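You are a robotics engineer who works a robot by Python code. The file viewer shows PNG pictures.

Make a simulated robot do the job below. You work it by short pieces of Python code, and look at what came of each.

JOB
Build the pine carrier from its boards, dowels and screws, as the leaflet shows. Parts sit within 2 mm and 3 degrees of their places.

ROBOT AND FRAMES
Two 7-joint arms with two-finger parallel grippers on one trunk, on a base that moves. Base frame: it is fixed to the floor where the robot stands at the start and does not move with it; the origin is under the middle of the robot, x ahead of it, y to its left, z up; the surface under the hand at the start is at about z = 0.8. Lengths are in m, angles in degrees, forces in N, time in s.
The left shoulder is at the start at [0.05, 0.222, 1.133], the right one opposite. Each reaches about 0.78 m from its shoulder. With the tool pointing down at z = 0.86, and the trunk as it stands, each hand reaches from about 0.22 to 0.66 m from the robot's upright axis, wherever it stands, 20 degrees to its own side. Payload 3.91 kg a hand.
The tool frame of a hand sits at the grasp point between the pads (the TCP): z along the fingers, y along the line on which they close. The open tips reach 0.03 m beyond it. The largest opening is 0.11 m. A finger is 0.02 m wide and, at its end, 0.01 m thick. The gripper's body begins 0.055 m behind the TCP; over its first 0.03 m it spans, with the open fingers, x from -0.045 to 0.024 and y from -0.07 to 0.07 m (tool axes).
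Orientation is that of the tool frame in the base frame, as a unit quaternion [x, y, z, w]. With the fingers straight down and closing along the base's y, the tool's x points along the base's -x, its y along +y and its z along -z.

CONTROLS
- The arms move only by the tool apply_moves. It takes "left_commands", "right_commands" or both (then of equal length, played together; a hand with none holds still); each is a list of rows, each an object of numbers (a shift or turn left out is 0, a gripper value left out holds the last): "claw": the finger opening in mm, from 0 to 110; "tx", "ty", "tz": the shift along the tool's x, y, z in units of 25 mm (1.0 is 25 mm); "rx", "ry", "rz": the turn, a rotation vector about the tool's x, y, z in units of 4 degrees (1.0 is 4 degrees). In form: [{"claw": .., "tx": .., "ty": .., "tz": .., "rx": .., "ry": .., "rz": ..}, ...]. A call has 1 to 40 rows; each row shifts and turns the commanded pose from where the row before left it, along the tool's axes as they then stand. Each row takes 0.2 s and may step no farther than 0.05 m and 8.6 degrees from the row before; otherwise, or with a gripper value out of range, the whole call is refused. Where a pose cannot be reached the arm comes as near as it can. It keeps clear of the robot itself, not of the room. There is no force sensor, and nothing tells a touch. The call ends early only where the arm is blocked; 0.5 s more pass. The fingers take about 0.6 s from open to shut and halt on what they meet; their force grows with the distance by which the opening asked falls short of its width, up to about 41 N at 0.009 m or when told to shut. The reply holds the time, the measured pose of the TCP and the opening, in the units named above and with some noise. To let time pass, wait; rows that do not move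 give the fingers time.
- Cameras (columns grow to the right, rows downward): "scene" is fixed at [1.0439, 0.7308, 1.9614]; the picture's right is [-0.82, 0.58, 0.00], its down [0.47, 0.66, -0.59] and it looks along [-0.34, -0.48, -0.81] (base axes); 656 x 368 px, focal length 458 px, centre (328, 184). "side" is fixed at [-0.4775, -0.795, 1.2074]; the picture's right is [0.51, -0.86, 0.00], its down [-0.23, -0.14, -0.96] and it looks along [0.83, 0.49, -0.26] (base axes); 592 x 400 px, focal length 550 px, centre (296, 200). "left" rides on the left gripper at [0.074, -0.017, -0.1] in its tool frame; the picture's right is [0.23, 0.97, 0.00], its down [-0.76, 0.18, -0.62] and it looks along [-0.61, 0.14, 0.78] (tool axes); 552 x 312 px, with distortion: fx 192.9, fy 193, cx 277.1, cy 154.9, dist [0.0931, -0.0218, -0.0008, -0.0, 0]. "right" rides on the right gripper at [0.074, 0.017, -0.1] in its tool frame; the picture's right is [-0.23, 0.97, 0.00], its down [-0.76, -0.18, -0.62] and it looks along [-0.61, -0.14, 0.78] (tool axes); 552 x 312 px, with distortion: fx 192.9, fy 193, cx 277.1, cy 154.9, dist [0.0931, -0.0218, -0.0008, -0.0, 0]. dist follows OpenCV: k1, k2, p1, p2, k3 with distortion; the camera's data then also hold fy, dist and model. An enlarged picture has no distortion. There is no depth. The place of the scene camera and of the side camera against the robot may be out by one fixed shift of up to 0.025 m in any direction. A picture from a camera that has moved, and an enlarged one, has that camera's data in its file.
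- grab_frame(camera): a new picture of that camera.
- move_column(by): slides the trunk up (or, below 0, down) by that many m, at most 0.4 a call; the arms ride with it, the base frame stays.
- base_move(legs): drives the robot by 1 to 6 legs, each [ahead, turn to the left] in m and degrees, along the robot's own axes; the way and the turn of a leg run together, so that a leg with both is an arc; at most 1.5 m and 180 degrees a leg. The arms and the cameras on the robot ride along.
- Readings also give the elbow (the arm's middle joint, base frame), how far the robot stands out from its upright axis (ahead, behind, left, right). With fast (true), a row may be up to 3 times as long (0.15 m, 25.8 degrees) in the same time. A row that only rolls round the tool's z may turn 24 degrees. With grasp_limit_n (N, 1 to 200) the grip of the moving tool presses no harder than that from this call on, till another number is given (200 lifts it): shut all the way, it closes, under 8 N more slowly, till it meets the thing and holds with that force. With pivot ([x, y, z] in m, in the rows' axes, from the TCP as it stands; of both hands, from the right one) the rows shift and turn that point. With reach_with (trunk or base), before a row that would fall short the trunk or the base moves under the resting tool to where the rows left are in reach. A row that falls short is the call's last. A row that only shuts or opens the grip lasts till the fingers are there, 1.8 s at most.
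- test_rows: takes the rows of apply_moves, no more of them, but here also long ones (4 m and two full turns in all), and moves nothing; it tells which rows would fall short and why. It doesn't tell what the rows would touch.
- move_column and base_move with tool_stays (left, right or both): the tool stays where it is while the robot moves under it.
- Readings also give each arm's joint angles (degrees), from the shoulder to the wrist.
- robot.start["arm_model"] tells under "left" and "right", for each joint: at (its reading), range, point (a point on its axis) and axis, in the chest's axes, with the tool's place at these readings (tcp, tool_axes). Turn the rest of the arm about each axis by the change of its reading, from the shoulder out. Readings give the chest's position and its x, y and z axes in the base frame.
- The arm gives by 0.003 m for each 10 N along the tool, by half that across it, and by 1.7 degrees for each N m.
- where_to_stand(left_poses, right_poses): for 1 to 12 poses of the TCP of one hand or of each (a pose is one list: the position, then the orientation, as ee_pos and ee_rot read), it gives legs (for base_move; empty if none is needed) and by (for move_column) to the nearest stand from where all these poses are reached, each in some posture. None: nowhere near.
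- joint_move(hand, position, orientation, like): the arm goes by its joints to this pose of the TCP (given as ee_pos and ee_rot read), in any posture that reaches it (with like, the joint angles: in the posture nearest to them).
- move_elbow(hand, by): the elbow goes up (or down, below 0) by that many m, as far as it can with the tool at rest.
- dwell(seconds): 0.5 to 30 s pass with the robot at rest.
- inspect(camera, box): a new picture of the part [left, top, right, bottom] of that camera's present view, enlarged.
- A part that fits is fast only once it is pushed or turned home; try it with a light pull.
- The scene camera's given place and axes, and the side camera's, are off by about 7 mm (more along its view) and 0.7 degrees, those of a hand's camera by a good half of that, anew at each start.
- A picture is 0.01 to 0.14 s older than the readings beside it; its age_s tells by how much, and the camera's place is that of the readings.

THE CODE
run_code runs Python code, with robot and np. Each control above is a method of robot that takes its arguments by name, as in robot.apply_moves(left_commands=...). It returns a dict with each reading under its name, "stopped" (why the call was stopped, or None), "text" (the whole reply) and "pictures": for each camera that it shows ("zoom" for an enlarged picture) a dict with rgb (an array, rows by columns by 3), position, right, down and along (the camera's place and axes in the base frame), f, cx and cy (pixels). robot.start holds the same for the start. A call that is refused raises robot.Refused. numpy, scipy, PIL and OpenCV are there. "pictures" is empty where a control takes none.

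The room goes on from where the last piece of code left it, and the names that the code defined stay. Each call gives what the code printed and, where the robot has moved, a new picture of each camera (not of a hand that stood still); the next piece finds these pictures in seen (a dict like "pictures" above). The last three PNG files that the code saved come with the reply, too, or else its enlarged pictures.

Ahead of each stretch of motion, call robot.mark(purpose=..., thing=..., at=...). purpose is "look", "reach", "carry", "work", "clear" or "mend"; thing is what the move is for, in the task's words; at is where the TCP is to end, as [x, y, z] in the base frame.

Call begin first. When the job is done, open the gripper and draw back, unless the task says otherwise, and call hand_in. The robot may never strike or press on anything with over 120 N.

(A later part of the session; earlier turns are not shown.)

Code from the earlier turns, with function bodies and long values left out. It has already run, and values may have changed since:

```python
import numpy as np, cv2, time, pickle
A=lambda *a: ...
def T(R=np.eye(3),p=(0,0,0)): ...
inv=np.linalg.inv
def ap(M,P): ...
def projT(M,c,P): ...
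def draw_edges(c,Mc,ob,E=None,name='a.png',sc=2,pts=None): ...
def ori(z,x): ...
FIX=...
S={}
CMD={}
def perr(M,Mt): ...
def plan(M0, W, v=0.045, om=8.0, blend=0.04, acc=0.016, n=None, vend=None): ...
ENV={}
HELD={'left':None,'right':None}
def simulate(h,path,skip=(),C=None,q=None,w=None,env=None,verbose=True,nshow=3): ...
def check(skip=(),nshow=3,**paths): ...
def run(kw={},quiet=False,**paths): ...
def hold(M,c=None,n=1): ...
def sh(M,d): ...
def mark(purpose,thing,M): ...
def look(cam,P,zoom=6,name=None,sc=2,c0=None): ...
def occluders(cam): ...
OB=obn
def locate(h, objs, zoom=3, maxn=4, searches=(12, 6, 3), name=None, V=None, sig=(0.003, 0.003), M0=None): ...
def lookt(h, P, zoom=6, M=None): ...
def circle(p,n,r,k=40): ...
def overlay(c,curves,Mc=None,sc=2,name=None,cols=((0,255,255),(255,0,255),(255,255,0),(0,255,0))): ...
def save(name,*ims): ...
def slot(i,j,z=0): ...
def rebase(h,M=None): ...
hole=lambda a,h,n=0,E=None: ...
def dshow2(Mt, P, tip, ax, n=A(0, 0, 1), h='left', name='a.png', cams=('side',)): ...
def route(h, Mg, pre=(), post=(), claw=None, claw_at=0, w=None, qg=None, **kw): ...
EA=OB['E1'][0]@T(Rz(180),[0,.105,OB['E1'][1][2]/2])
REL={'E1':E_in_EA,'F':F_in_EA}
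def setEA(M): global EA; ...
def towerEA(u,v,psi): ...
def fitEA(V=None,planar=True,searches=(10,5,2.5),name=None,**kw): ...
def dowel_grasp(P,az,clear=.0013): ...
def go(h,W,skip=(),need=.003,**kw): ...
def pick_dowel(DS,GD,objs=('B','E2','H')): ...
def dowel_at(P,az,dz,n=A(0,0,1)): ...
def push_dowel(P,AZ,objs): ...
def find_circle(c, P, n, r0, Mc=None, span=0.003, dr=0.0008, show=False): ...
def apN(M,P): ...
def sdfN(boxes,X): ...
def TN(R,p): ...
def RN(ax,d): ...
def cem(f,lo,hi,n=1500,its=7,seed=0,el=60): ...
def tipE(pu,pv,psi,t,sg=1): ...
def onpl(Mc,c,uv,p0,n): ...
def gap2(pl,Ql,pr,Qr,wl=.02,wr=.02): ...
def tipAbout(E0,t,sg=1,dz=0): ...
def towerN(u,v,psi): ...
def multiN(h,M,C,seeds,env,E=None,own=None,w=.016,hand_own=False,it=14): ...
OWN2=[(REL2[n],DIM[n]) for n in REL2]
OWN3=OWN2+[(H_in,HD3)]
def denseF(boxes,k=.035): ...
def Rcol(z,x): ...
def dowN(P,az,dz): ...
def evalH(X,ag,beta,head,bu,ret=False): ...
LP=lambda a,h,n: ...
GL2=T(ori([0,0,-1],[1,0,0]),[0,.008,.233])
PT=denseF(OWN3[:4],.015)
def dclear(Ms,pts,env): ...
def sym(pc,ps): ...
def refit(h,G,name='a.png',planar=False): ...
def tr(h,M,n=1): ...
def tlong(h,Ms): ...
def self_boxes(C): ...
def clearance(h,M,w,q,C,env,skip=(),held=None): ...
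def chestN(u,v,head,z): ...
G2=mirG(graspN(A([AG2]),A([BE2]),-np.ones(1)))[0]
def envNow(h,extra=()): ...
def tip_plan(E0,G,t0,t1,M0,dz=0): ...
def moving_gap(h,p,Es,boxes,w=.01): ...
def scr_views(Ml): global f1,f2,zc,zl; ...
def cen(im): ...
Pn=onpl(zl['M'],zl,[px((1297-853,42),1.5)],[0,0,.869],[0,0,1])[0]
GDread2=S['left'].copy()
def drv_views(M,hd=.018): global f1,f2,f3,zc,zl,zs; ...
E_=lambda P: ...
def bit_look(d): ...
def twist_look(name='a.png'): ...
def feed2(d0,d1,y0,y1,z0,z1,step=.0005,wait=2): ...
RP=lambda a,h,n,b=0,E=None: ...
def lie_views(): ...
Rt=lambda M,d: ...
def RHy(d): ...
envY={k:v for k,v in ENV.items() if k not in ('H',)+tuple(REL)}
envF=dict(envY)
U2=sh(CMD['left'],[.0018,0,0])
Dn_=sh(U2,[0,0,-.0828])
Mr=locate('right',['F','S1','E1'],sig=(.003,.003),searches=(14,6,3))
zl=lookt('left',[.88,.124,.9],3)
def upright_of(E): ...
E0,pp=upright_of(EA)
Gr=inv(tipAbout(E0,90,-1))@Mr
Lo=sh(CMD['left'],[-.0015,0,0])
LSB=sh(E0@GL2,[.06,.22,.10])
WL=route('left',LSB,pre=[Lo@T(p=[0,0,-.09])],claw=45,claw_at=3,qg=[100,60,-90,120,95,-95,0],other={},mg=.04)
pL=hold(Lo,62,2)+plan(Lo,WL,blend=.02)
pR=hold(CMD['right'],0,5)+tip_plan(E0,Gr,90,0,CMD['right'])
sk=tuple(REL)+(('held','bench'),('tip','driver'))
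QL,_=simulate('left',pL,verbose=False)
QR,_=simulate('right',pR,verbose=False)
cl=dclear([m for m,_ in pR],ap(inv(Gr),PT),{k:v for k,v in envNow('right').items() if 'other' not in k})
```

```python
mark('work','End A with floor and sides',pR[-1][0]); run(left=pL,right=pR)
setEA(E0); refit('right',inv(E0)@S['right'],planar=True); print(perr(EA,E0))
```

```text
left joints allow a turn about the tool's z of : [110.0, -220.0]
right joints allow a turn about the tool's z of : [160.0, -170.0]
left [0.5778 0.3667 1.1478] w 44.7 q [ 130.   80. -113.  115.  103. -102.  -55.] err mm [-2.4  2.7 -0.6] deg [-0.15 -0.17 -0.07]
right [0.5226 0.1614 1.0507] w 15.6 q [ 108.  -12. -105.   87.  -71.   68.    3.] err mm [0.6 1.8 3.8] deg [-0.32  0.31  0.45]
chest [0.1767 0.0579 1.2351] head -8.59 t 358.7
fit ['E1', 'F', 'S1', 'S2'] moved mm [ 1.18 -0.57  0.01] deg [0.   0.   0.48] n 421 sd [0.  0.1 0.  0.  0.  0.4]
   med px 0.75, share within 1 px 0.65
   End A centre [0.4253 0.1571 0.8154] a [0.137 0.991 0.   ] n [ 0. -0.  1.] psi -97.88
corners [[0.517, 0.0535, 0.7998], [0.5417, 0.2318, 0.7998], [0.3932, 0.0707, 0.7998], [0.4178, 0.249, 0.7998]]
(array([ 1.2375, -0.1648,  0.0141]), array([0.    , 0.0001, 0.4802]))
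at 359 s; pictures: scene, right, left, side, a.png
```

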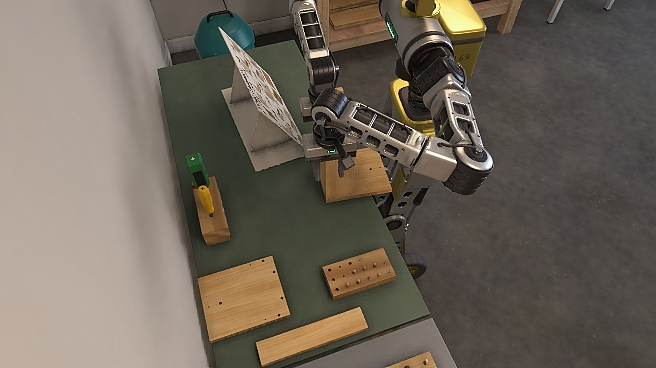

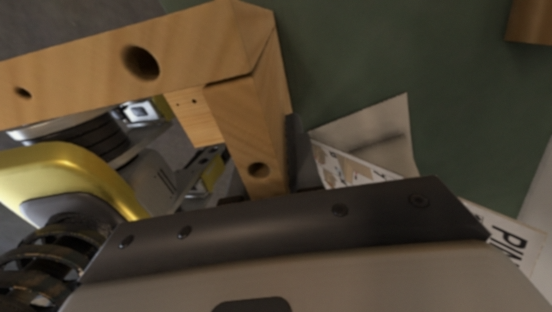

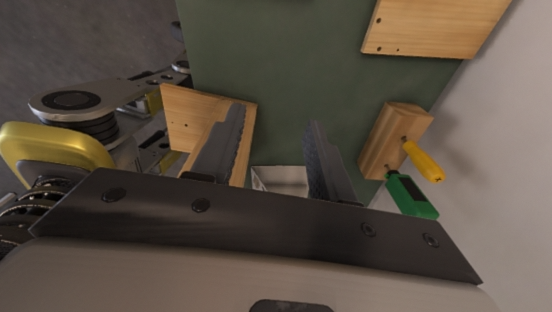

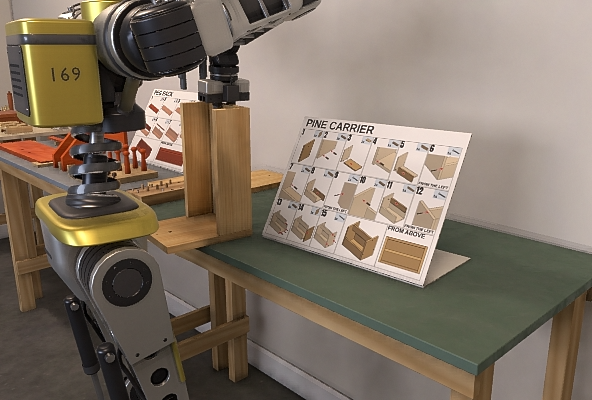

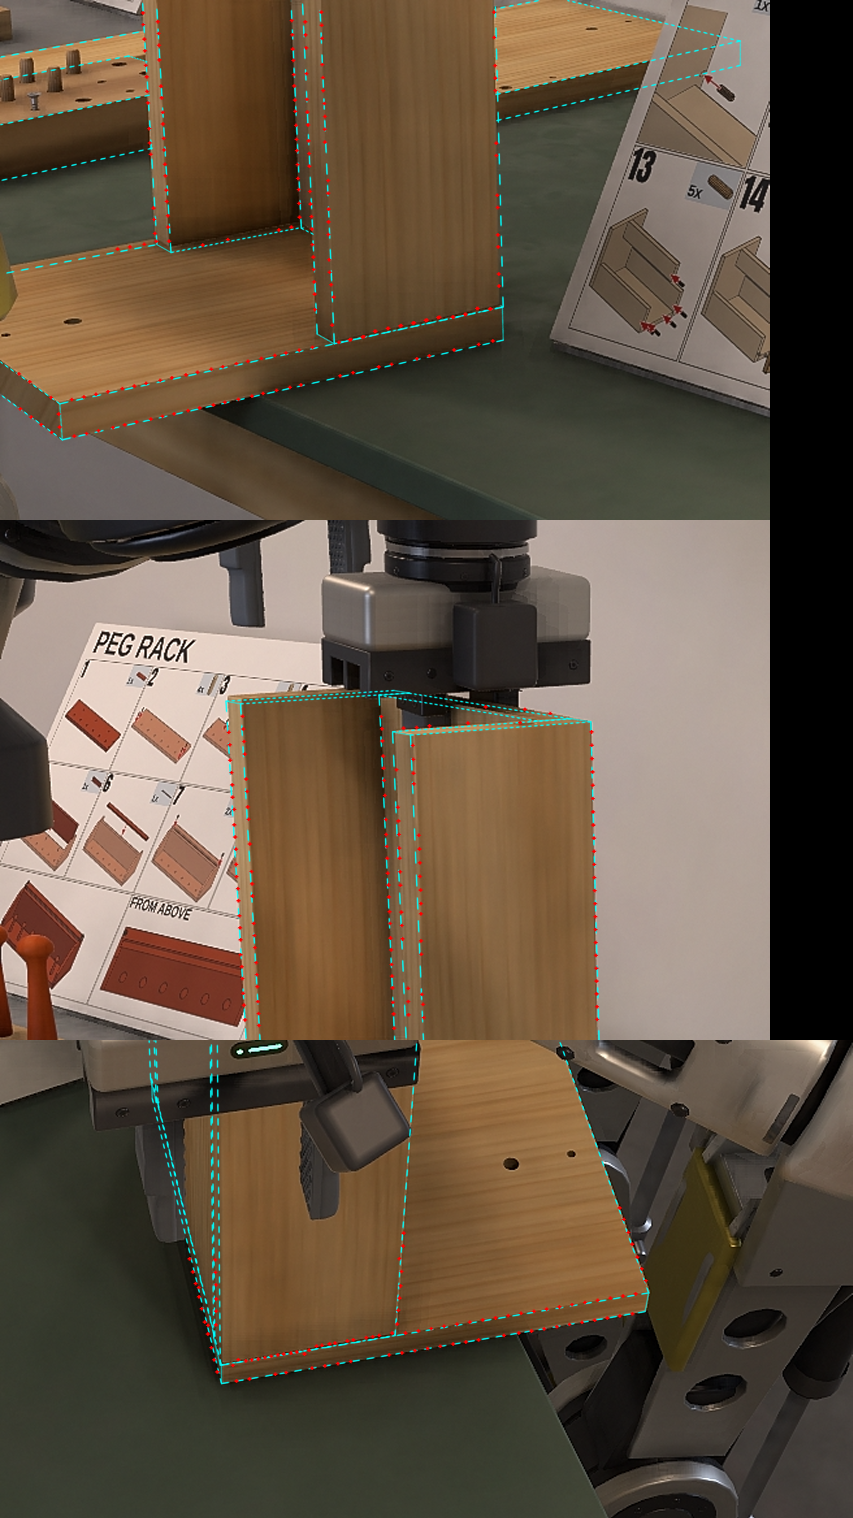

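```python
MH=OB['H'][0]; print(MH.round(4),OB['H'][1]); CN=lambda N:np.tile(S['C'],(N,1,1))
PTc=denseF(OWN3,.04)
def Hin(up):  # handle frame in EA; up=+1: its +u end is up; dowel side (+y) toward -h
    x=A(0,0,up); y=A(0,-1,0); return T(np.c_[x,y,np.cross(x,y)],[0,.1805,.14])
def HgraspN(al,lean,cam):
    l=np.radians(lean); z=np.c_[np.sin(l),0*l,-np.cos(l)]; R=Rcol(z,np.tile([cam*1.,0,0],(len(al),1))); tipz=-.0086+.002+np.abs(np.sin(l))*.01
    return TN(R,np.c_[al,0*al,tipz]-z*.03)
SEEDS=[[60,70,-100,95,85,-60,20],[60,70,-100,95,-95,60,20],[60,70,-100,95,85,-60,-150],[20,40,-40,110,0,-60,60],[20,40,-40,110,-90,60,-30],[60,60,-120,115,30,50,150],[60,60,-120,115,-140,-50,-20],[0,30,-20,110,90,40,60]]
def evalP(X,up,cam,ret=False):
    cu,cv,cp,da,al,lean,pa=X.T; N=len(X); C=CN(N); sc={}; QQ={}; E=towerN(cu,cv,cp); e2={k:v for k,v in envF.items() if k!='bench'}
    sc['env']=sdfN(list(e2.values()),apN(E,PTc)).min(1)-.005; sc['sup']=apN(E,A([[0,.18,0]]))[:,0,0]-.398
    sc['pin'],QQ['pin']=multiN('left',E@GL2,C,[[90,50,-92,120,90,-90,0]],envF,E,OWN2,it=10)
    P=apN(E,A([[0,.165,0]]))[:,0]; sc['dow'],QQ['dow']=multiN('left',dowN(P,da,-.01),C,[[18,0,-43,92,-20,-97,73],[60,40,-80,100,60,-80,0]],envF,E,OWN2,w=.008,hand_own=True,it=10); sc['dow']+=.008
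    G=HgraspN(al,lean,cam); eH={k:v for k,v in envY.items() if k!='bench'}
    sc['pick'],QQ['pick']=multiN('left',MH@G,C,SEEDS[:3],eH,w=.075,it=12)
    sc['hin'],QQ['hin']=multiN('left',E@T(p=[0,0,.008])@Hin(up)@G,C,SEEDS[3:],envY,E,OWN2,w=.075,hand_own=True,it=12)
    Mp=E@TN(RN([0,0,1],pa)@ori([0,0,-1],[0,1,0]),np.tile([0,.175,.25],(N,1))); sc['pp'],QQ['pp']=multiN('left',Mp,C,[[90,50,-96,125,82,-81,40]],envY,E,OWN3,w=.11,it=12)
    s=np.minimum(np.min(list(sc.values()),0),.028)-.02*np.hypot(cu-.425,cv-.157)-2e-5*np.abs(cp-262)
    if ret: print({k:round(v[0]*1e3) for k,v in sc.items()},{k:np.degrees(v[0]).round().astype(int).tolist() for k,v in QQ.items()})
    return s
RP_={}
for up,cam,ps in ((1,1,(230,300)),(1,-1,(230,300)),(-1,-1,(120,220))):
    x,s=cem(lambda X:evalP(X,up,cam),[.5,.12,ps[0],60,-.11,-5,-100],[.76,.34,ps[1],220,.0,25,100],n=200,its=7,el=24)
    print(up,cam,x.round(3),round(s*1e3,1)); evalP(x[None],up,cam,True); RP_[up,cam]=x
```

```text
[[ 1.      0.0014  0.      0.7094]
 [-0.0014  1.     -0.      0.61  ]
 [-0.      0.      1.      0.8084]
 [ 0.      0.      0.      1.    ]] [0.28   0.0574 0.0172]
1 1 [  0.608   0.174 263.885 185.158  -0.044  -0.831  25.396] 23.2
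{'env': 28, 'sup': 135, 'pin': 42, 'dow': 27, 'pick': 36, 'hin': 37, 'pp': 27} {'pin': [91, 37, -91, 85, 91, -90, -39], 'dow': [-4, 30, -39, 126, -8, -87, 60], 'pick': [61, 60, -94, 33, -72, 63, -22], 'hin': [-4, 43, -15, 88, -46, 78, -106], 'pp': [96, 53, -92, 128, 94, -90, 103]}
1 -1 [  0.611   0.183 264.017 145.684  -0.028  -0.383  46.521] 23.1
{'env': 37, 'sup': 139, 'pin': 42, 'dow': 27, 'pick': 32, 'hin': 31, 'pp': 27} {'pin': [91, 38, -91, 85, 91, -90, -40], 'dow': [-1, 53, -39, 127, 22, -59, 31], 'pick': [61, 54, -92, 21, 109, -65, -28], 'hin': [17, 64, -54, 90, -15, 67, 55], 'pp': [96, 55, -92, 128, 94, -90, 122]}
-1 -1 [  0.56    0.206 154.641  86.976  -0.046  -3.912 -57.737] 21.9
{'env': 31, 'sup': 194, 'pin': 30, 'dow': 27, 'pick': 36, 'hin': 27, 'pp': 41} {'pin': [92, 40, -91, 126, 91, -89, -110], 'dow': [29, 67, -57, 99, 97, -54, -71], 'pick': [61, 56, -94, 25, 108, -67, -25], 'hin': [-47, 57, 0, 128, -107, -29, -33], 'pp': [100, 66, -98, 119, 94, -90, -112]}
at 359 s; pictures: none, as the robot has not moved
```

```python
HELD['right']=None; Rn=sh(CMD['right'],[0,0,.002]); RSB=T((EA@G2)[:3,:3],[.49,-.075,1.135])
pR=hold(Rn,45,2)+plan(Rn,[sh(Rn,[0,0,.10]),RSB],blend=.025)
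GLp=EA@GL2; pL=hold(CMD['left'],None,9)+plan(CMD['left'],[sh(GLp,[.005,.03,.10]),sh(GLp,[0,0,.085]),GLp],blend=.02,vend=.008)
check(left=pL,right=pR,nshow=4)
Q,L_=simulate('left',pL,verbose=False); assert L_[0][0]>.004
mark('reach','End A with floor and sides',GLp); run(left=pL,right=pR)
V=[look('side',ap(EA,[-.08,.05,.03]),4),look('side',ap(EA,[0,.05,.25]),4),look('scene',ap(EA,[.08,.1,.03]),5)]
for c_ in V: c_['occ']=occluders(c_['cam'])
fitEA(V,searches=(8,4,2.5))
def floor_hole(h,a=.04):
    P=ap(EA,[a,.008,.28]); z=lookt(h,P,4); Pc,rr,sc=find_circle(z,P,EA[:3,2],.004,span=.006,dr=.0004); d=P-Pc; print('true-read by floor hole (a,h,n) mm',(EA[:3,:3].T@d*1e3).round(2),'r %.2f sc %.2f'%(rr*1e3,sc)); return sh(S[h],d),overlay(z,[circle(Pc,EA[:3,2],rr,16)])
Ml,im=floor_hole('left'); save('a.png',im); print(ap(inv(EA),Ml[:3,3])*1e3)
```

```text
left 20 rows; ik err 0.0 mm; limit margin (14, 6, 8); q end [ 115.   41. -116.  128.   99.  -71.   -8.] clear [(8, 'body', 'F', 19), (14, 'finger', 'F', 17), (14, 'tip', 'F', 15), (23, 'tip', 'S2', 13)]
right 12 rows; ik err 0.0 mm; limit margin (11, 2, 0); q end [ 118.   36. -101.  122.  -67.   79.   -8.] clear [(5, 'box', 'F', 0), (13, 'finger', 'F', 2), (14, 'tip', 'F', 4), (18, 'tip', 'S1', 7)]
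arm gap (0.061, 'box', 'cam', 3)
test_rows: every row is in reach 
left joints allow a turn about the tool's z of : [160.0, -190.0]
right joints allow a turn about the tool's z of : [210.0, -170.0]
left [0.5191 0.1454 1.0468] w 44.7 q [ 115.   42. -117.  129.   99.  -71.   -8.] err mm [-2.3  1.7 -1.6] deg [-0.32 -0.02 -0.14]
right [ 0.4913 -0.0754  1.1356] w 44.8 q [ 118.   36. -102.  122.  -67.   78.   -9.] err mm [ 1.3 -0.4  0.6] deg [ 0.38  0.01 -0.17]
chest [0.1763 0.0574 1.2358] head -8.60 t 363.1
fit ['E1', 'F', 'S1', 'S2'] moved mm [0.55 1.17 0.  ] deg [ 0.   -0.   -0.15] n 478 sd [0.  0.  0.  0.  0.  0.2]
   med px 0.33, share within 1 px 0.76
   End A centre [0.4259 0.1584 0.8154] a [0.14 0.99 0.  ] n [ 0. -0.  1.] psi -98.03
true-read by floor hole (a,h,n) mm [-3.21 -0.88  0.  ] r 3.80 sc 0.73
[ -3.0046   9.9929 231.3818]
at 363 s; pictures: scene, right, left, side, a.png
```

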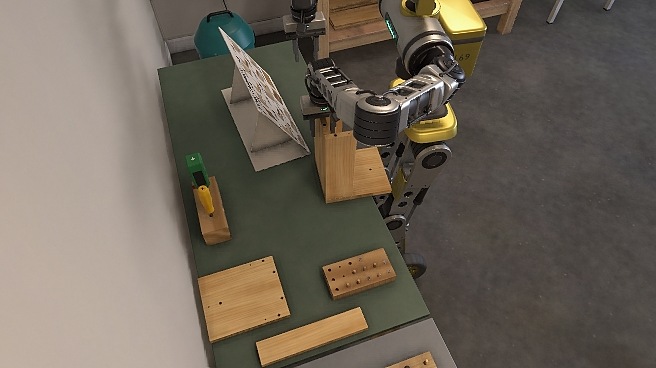

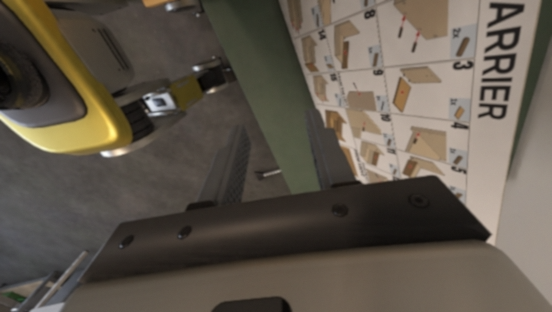

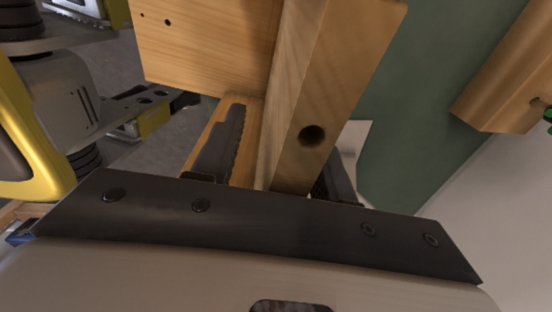

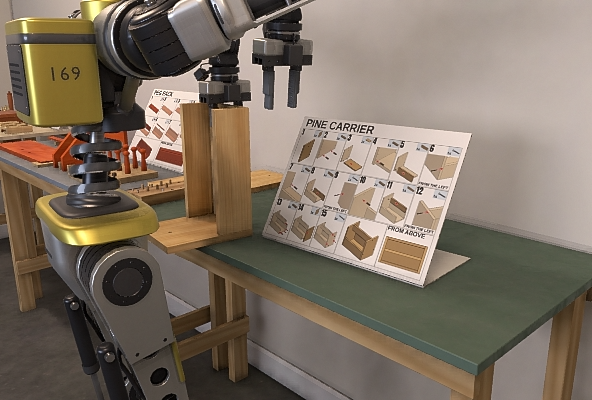

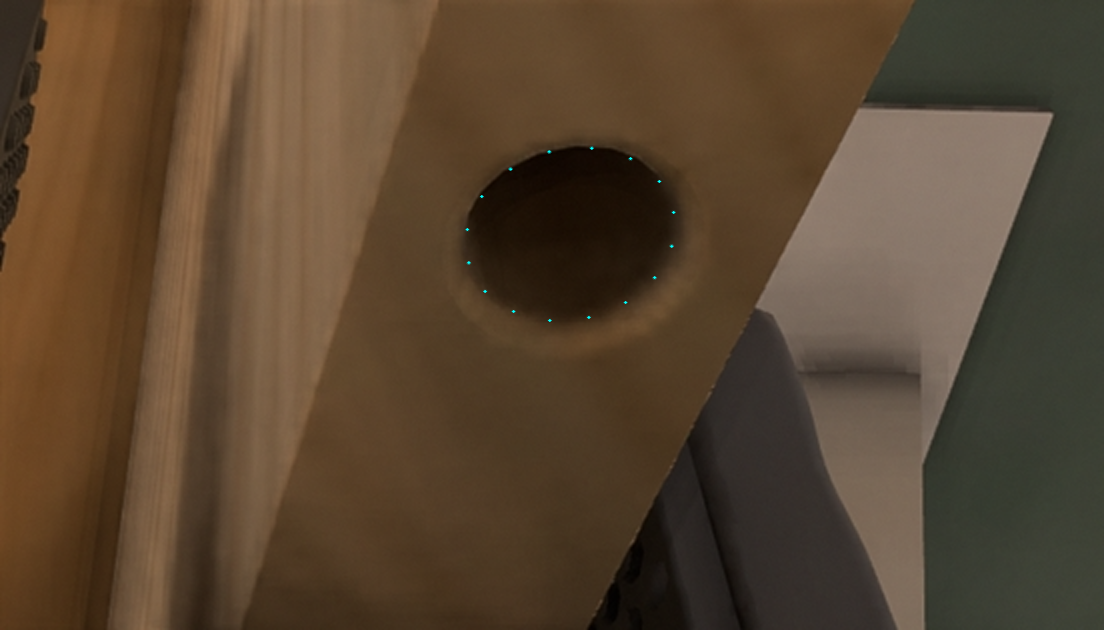

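```python
Gl=inv(EA)@Ml; Gl[1,3]=.008; rebase('left',Ml); Mc_=EA@Gl; EH=towerEA(.612,.182,263.5); E_tip=EA.copy()
W=[sh(Mc_,[0,.002,.018]),sh(Mc_,[.012,.03,.02]),sh(EH@Gl,[-.09,.002,.02]),sh(EH@Gl,[0,0,.018]),sh(EH@Gl,[0,0,.008])]
p=plan(Mc_,W,blend=.008,v=.035,acc=.009,vend=.005)+plan(W[-1],[sh(EH@Gl,[0,0,-.001])],v=.005,acc=.005)
cl=dclear([m for m,_ in p],ap(inv(Gl),PT),envNow('left')); print(len(p),cl); assert cl[0][0]>=18
HELD['left']=ap(inv(Gl),denseF(OWN3[:4],.08)); sk=tuple(REL)+(('held','bench'),); check(left=p,skip=sk)
mark('carry','End A with floor and sides',p[-1][0])
run(left=hold(Mc_)+hold(Mc_,0),quiet=True); assert .012<S['leftw']<.018
run(left=p); refit('left',Gl,planar=False)
```

```text
13 [(22, 'torso'), (24, 'sheet'), (26, 'plate'), (74, 'thigh')]
left 13 rows; ik err 0.0 mm; limit margin (16, 4, 1); q end [ 107.   34. -116.   85.  106.  -75.  -43.] clear [(22, 'held', 'torso', 0), (24, 'held', 'sheet', 0), (26, 'held', 'plate', 0)]
arm gap (0.078, 'wrist', 'cam', 0)
test_rows: every row is in reach 
left joints allow a turn about the tool's z of : [160.0, -190.0]
left joints allow a turn about the tool's z of : [130.0, -220.0]
left [0.7081 0.1723 1.047 ] w 15.7 q [ 107.   35. -116.   85.  106.  -76.  -43.] err mm [0.1 4.3 1.2] deg [ 0.07  0.09 -0.04]
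chest [0.1773 0.0582 1.236 ] head -8.59 t 367.0
fit ['E1', 'F', 'S1', 'S2'] moved mm [ 0.82 -3.59 -0.14] deg [ 0.01 -0.11 -0.03] n 391 sd [0.  0.  0.1 0.5 0.4 0.3]
   med px 0.29, share within 1 px 0.85
   End A centre [0.6128 0.1831 0.8155] a [0.114 0.993 0.002] n [-0.    -0.001  1.   ] psi -96.57
corners [[0.7068, 0.0817, 0.7998], [0.7274, 0.2606, 0.8001], [0.5826, 0.096, 0.7998], [0.6032, 0.2749, 0.8001]]
at 367 s; pictures: scene, left, side, a.png
```

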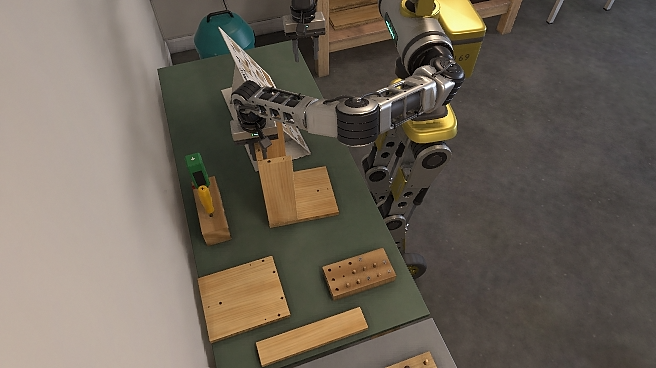

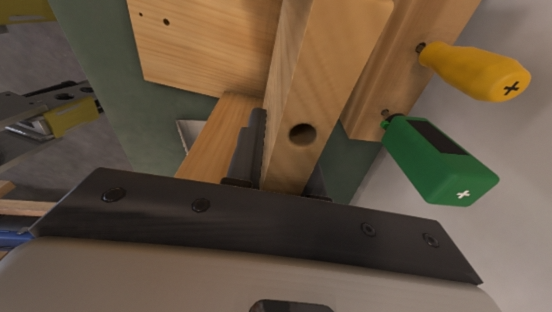

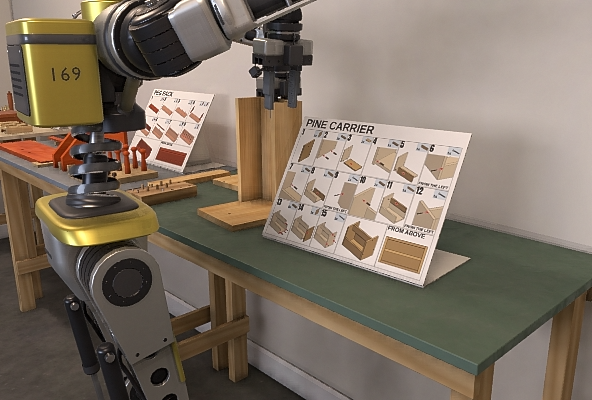

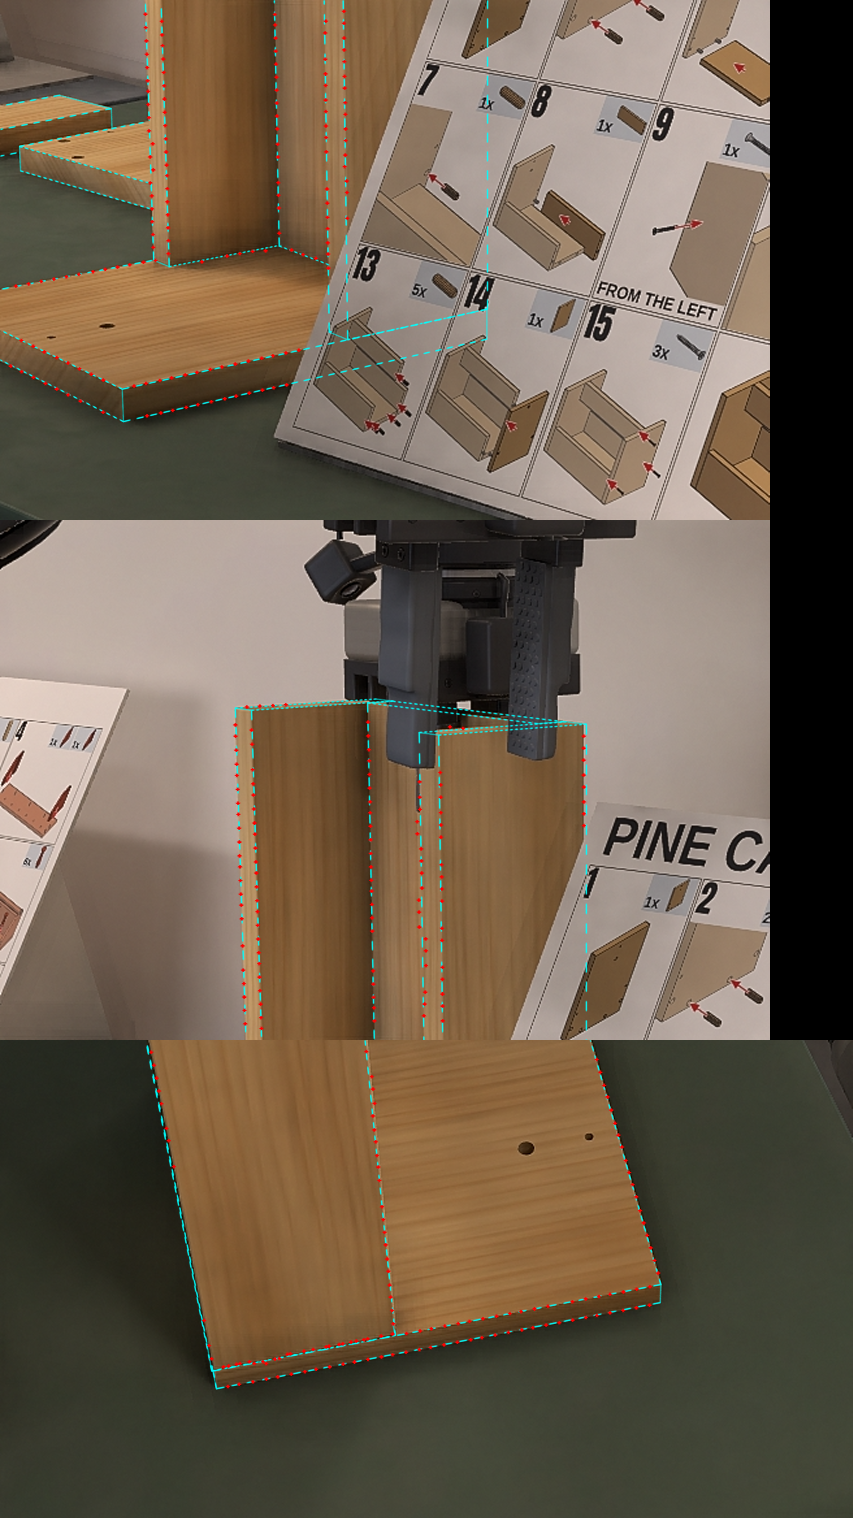

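```python
setEA(towerEA(.6128,.1831,263.43)); HELD['left']=None
DS=slot(1,0); GD=dowel_grasp(DS,180); Hov=sh(GD,[0,0,.028]); Ln=sh(CMD['left'],[0,0,.0015])
WL=route('left',sh(Hov,[-.005,-.005,.025]),pre=[sh(Ln,[0,0,.095])],post=[Hov],claw=13,claw_at=3,w=.04,qg=[30,50,-60,110,60,-70,10],mg=.035)
pL=hold(Ln,40,2)+plan(Ln,WL,blend=.025); check(left=pL,nshow=4)
Q,L_=simulate('left',pL[2:],verbose=False,w=.04); assert L_[0][0]>.004
mark('reach','dowel',GD); run(left=pL)
Ml=locate('left',['B','E2','H']); print(perr(Ml,Hov)); fitEA(searches=(6,3))
z=lookt('left',DS+[0,0,.008],6,Ml); save('a.png',overlay(z,[circle(DS,[0,0,1],.004,16),circle(DS+[0,0,.0148],[0,0,1],.003,12)]))
```

```text
optpath left costs [0.098] len 0.55 q end [ 100.  112. -129.  113.   60.  -34.   24.]
left 31 rows; ik err 0.0 mm; limit margin (12, 3, 30); q end [ 101.  108. -135.  108.   57.  -28.   28.] clear [(7, 'body', 'F', 0), (12, 'finger', 'F', 2), (14, 'tip', 'pins', 30), (17, 'tip', 'F', 4)]
arm gap (0.176, 'body', 'cam', 4)
test_rows: every row is in reach 
left joints allow a turn about the tool's z of : [360.0, -180.0]
left [0.5685 0.5263 0.8944] w 12.7 q [  93.  107. -129.  108.   58.  -26.   29.] err mm [-1.9  4.5  3.8] deg [0.34 0.05 0.  ]
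chest [0.1776 0.0584 1.2351] head -8.59 t 373.7
locate left seen-read mm [ 0.61 -2.37 -0.26] deg [ 0.03 -0.11  0.01] n 383 med 0.16 sd [0.06 0.03 0.04 0.29 0.36 0.3 ]
(array([-1.2561,  2.1418,  3.5908]), array([ 0.371 , -0.0661,  0.0122]))
fit ['E1', 'F', 'S1', 'S2'] moved mm [-0.62 -0.58  0.  ] deg [-0.   -0.   -0.03] n 312 sd [0.1 0.1 0.  0.  0.  0.6]
   med px 0.26, share within 1 px 0.91
   End A centre [0.6122 0.1826 0.8154] a [ 0.115  0.993 -0.   ] n [-0.  0.  1.] psi -96.60
at 374 s; pictures: scene, left, side, a.png
```

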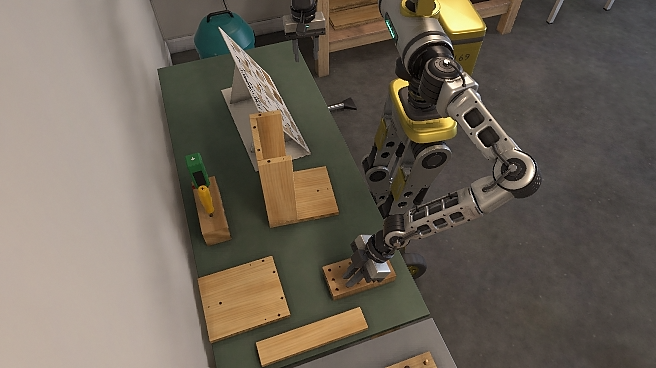

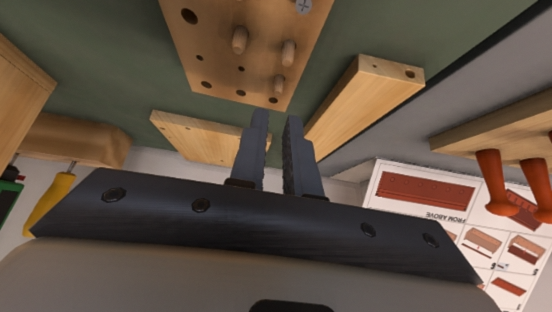

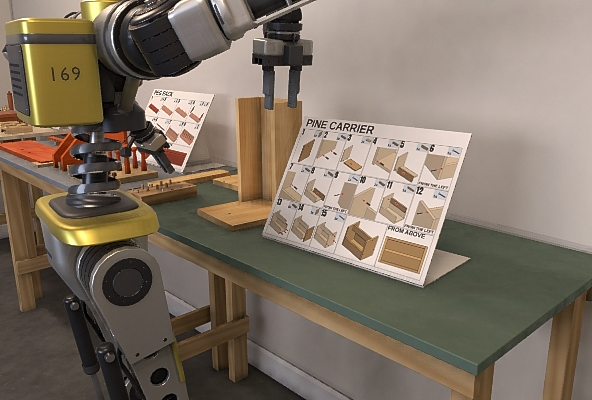

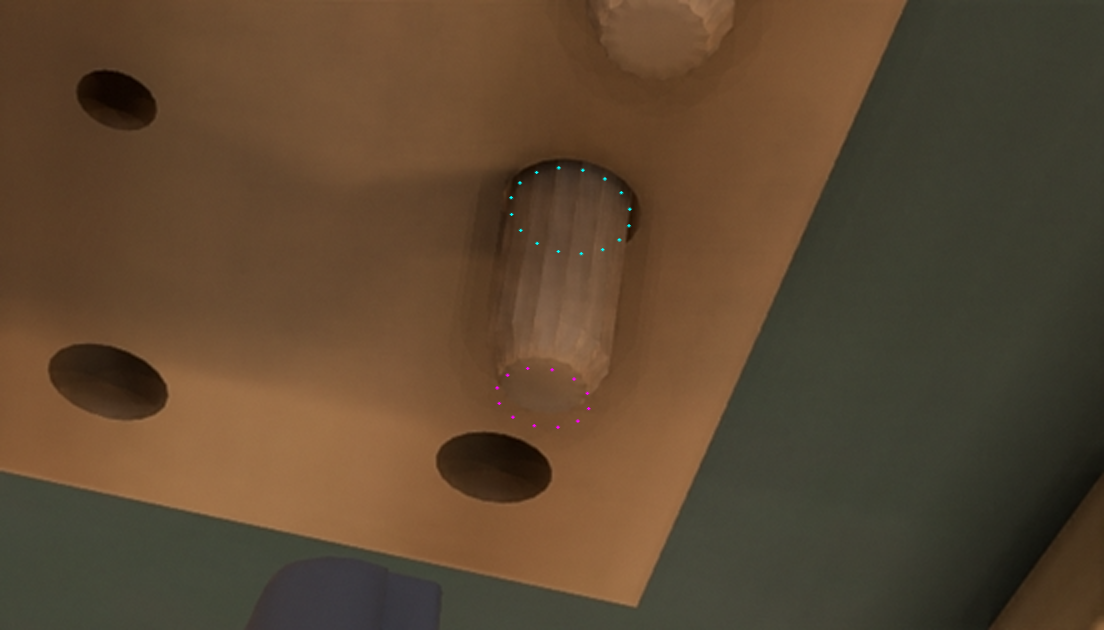

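```python
MH,dH=OB['H']; Pe=ap(MH,[-.14,0,0]); z=lookt('left',Pe,4,Ml); cur=[]
for y,r_ in ((.0155,.004),(-.0155,.0014)):
    Pc,rr,sc=find_circle(z,ap(MH,[-.14,y,0]),-MH[:3,0],r_,span=.004,dr=.0004); print((ap(inv(MH),Pc)*1e3).round(2),'r %.2f sc %.2f'%(rr*1e3,sc)); cur.append(circle(Pc,MH[:3,0],rr,14))
im=draw_edges(z,z['M'],{'H':OB['H']},None,None,2,pts=np.vstack(cur))
DTip,DAx,Gd=pick_dowel(DS,GD); print(DTip,DAx,S['leftw']); save('a.png',im)
```

```text
[-140.     15.14    0.88] r 3.95 sc 0.57
[-140.    -15.88    1.17] r 1.10 sc 0.69
left joints allow a turn about the tool's z of : [360.0, -140.0]
locate left seen-read mm [-0.07 -2.28  0.95] deg [-0.05 -0.03  0.03] n 192 med 0.27 sd [0.09 0.04 0.03 0.32 0.45 0.58]
at grasp true-cmd (array([ 1.1079, -0.4356, -0.6039]), array([-0.0813,  0.0796,  0.044 ]))
left joints allow a turn about the tool's z of : [360.0, -140.0]
[0.0157 0.0001 0.0452] [0.5287 0.0014 0.8488] 0.0062
at 376 s; pictures: scene, left, side, a.png
```

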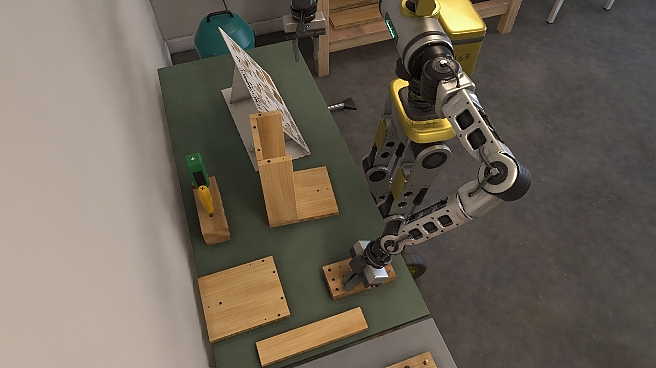

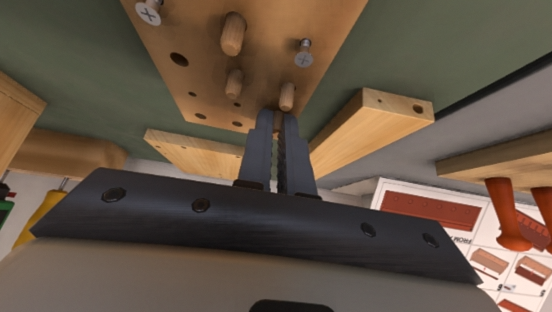

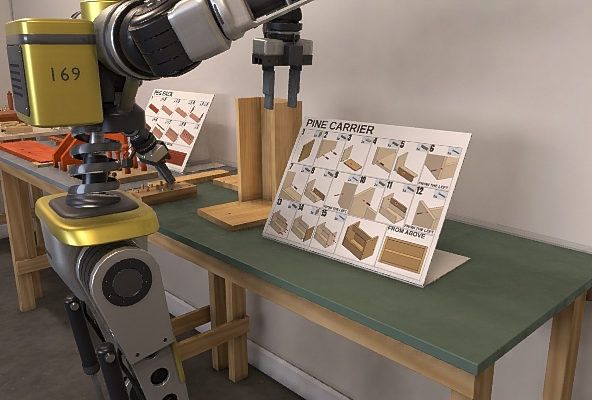

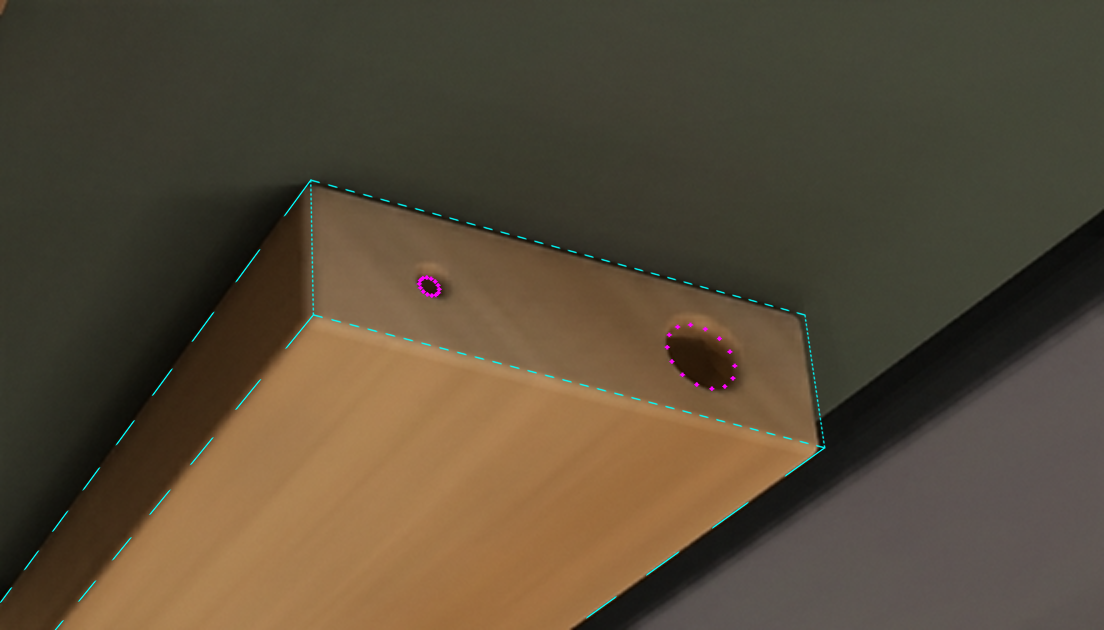

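```python
MH=sh(MH,[0,-.0002,.0004]); OB['H']=(MH,A(.28,.058,.018)); ENV['H']=OB['H']
P=hole(0,.165); HELD['left']=A([DTip,DTip-DAx*.015]); Up=sh(CMD['left'],[0,0,.034])
for AZ in (110,135,160):
    I0=dowel_at(P,AZ,.010); W=route('left',sh(I0,[0,0,.02]),pre=[Up],post=[I0],w=.008,mg=.03,qg=[30,65,-70,120,50,-50,0]); p=plan(CMD['left'],W,blend=.012,acc=.012,vend=.01); print(AZ); simulate('left',p,skip=(('held','block'),('held','pins'),('tip','pins'),('tip','block'),('finger','pins')),nshow=4)
```

```text
optpath left costs [0.031] len 0.37 q end [  75.   70. -114.  123.   62.  -30.   -0.]
110
left 18 rows; ik err 0.0 mm; limit margin (20, 3, 0); q end [  71.   68. -113.  120.   60.  -28.    1.] clear [(10, 'held', 'E1', 17), (24, 'body', 'S2', 13), (25, 'held', 'bench', 17), (27, 'box', 'S2', 11)]
optpath left costs [0.028] len 0.39 q end [  71.   68. -114.  130.   27.  -41.   53.]
135
left 14 rows; ik err 0.0 mm; limit margin (14, 4, 11); q end [  67.   66. -113.  127.   23.  -40.   55.] clear [(10, 'held', 'E1', 13), (25, 'held', 'bench', 13), (28, 'box', 'S2', 7), (32, 'finger', 'block', 0)]
optpath left costs [0.03] len 0.40 q end [  67.   60. -112.  134.   16.  -63.   86.]
160
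left 14 rows; ik err 0.0 mm; limit margin (11, 4, 11); q end [  65.   59. -113.  131.   13.  -62.   88.] clear [(10, 'held', 'E1', 13), (25, 'held', 'bench', 13), (30, 'box', 'S2', 8), (32, 'finger', 'block', 0)]
at 376 s; pictures: none, as the robot has not moved
```

```python
AZ=135; I0=dowel_at(P,AZ,.010); W=route('left',sh(I0,[0,0,.02]),pre=[Up],post=[I0],w=.008,mg=.035,qg=[30,65,-70,120,50,-50,0])
skd=(('held','block'),('held','pins'),('tip','pins'),('tip','block'),('finger','pins'))
mark('carry','dowel',I0); go('left',W,skip=skd,blend=.012,acc=.012,vend=.008)
Ml=locate('left',['E1','S1','S2','F'],searches=(14,6,3)); print(perr(Ml,I0),ap(inv(EA),ap(Ml,DTip))*1e3)
dshow2(Ml,P,DTip,DAx,cams=('side','scene'))
```

```text
optpath left costs [0.03] len 0.38 q end [  69.   68. -112.  130.   28.  -42.   52.]
left 16 rows; ik err 0.0 mm; limit margin (13, 4, 12); q end [  65.   67. -111.  127.   24.  -40.   53.] clear [(10, 'held', 'E1', 15), (25, 'held', 'bench', 15), (32, 'finger', 'block', 0), (33, 'box', 'S2', 9)]
gap (0.257, 'body', 'tip', 13) every row is in reach
left joints allow a turn about the tool's z of : [250.0, -210.0]
left [0.5434 0.1997 0.8732] w 6.2 q [  64.   67. -110.  128.   23.  -40.   53.] err mm [-1.7  2.8  1.2] deg [-0.04 -0.13 -0.06]
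chest [0.1762 0.0571 1.2357] head -8.60 t 379.2
locate left seen-read mm [ 0.49 -2.24 -1.73] deg [-0.3  -0.01  0.06] n 179 med 0.29 sd [0.04 0.08 0.06 0.77 0.6  0.67]
(array([-1.1896,  0.5618, -0.5642]), array([-0.3467, -0.1454,  0.0014])) [  0.155  166.0963   9.5009]
at 379 s; pictures: scene, left, side, a.png
```

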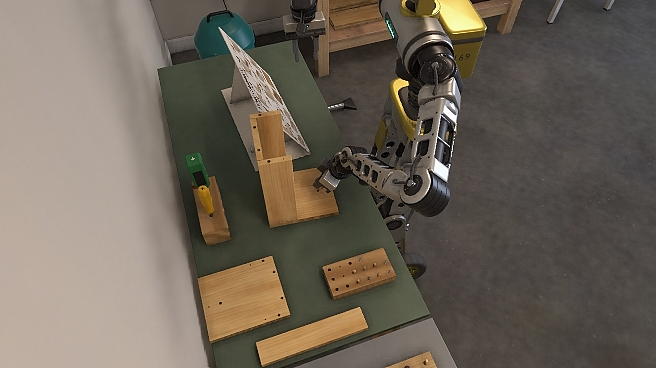

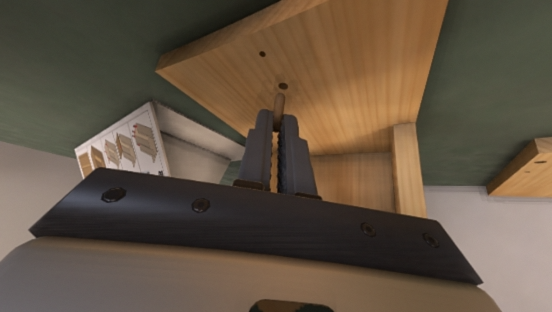

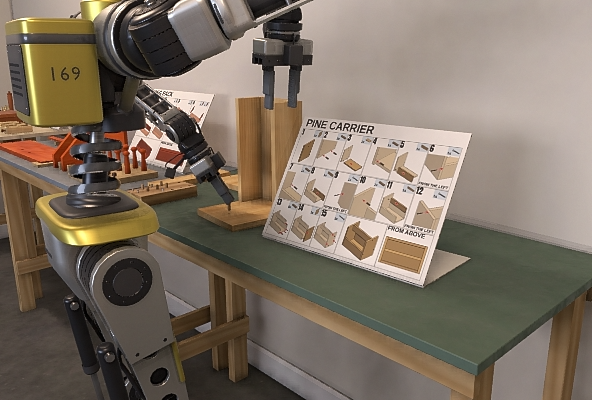

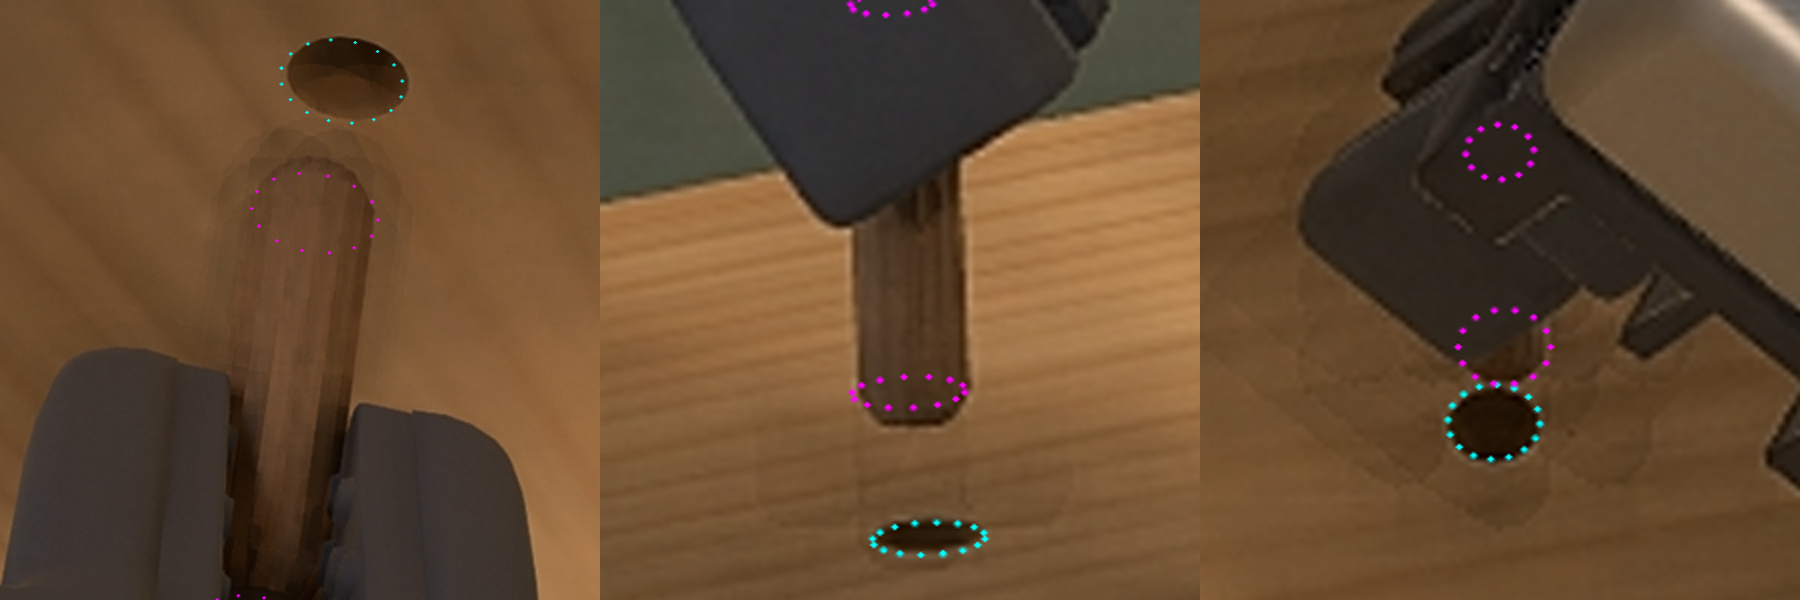

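```python
rebase('left'); Mt=push_dowel(P,AZ,['E1','S2','F','S1'])
```

```text
left joints allow a turn about the tool's z of : [260.0, -210.0]
left [0.5445 0.1994 0.8534] w 6.3 q [  61.   65. -110.  124.   20.  -39.   55.] err mm [-2.1  3.9  8.9] deg [ 0.38 -0.25  0.05]
chest [0.1758 0.0577 1.2356] head -8.59 t 381.1
locate left seen-read mm [ 0.84 -2.09 -1.19] deg [-0.32 -0.14 -0.06] n 247 med 0.29 sd [0.05 0.06 0.06 0.74 0.62 0.51]
true-cmd (array([-1.2289,  1.7876,  7.6769]), array([ 0.0603, -0.3866, -0.0078])) tip [  0.476  164.5529  -9.7796]
at 381 s; pictures: scene, left, side, a.png
```

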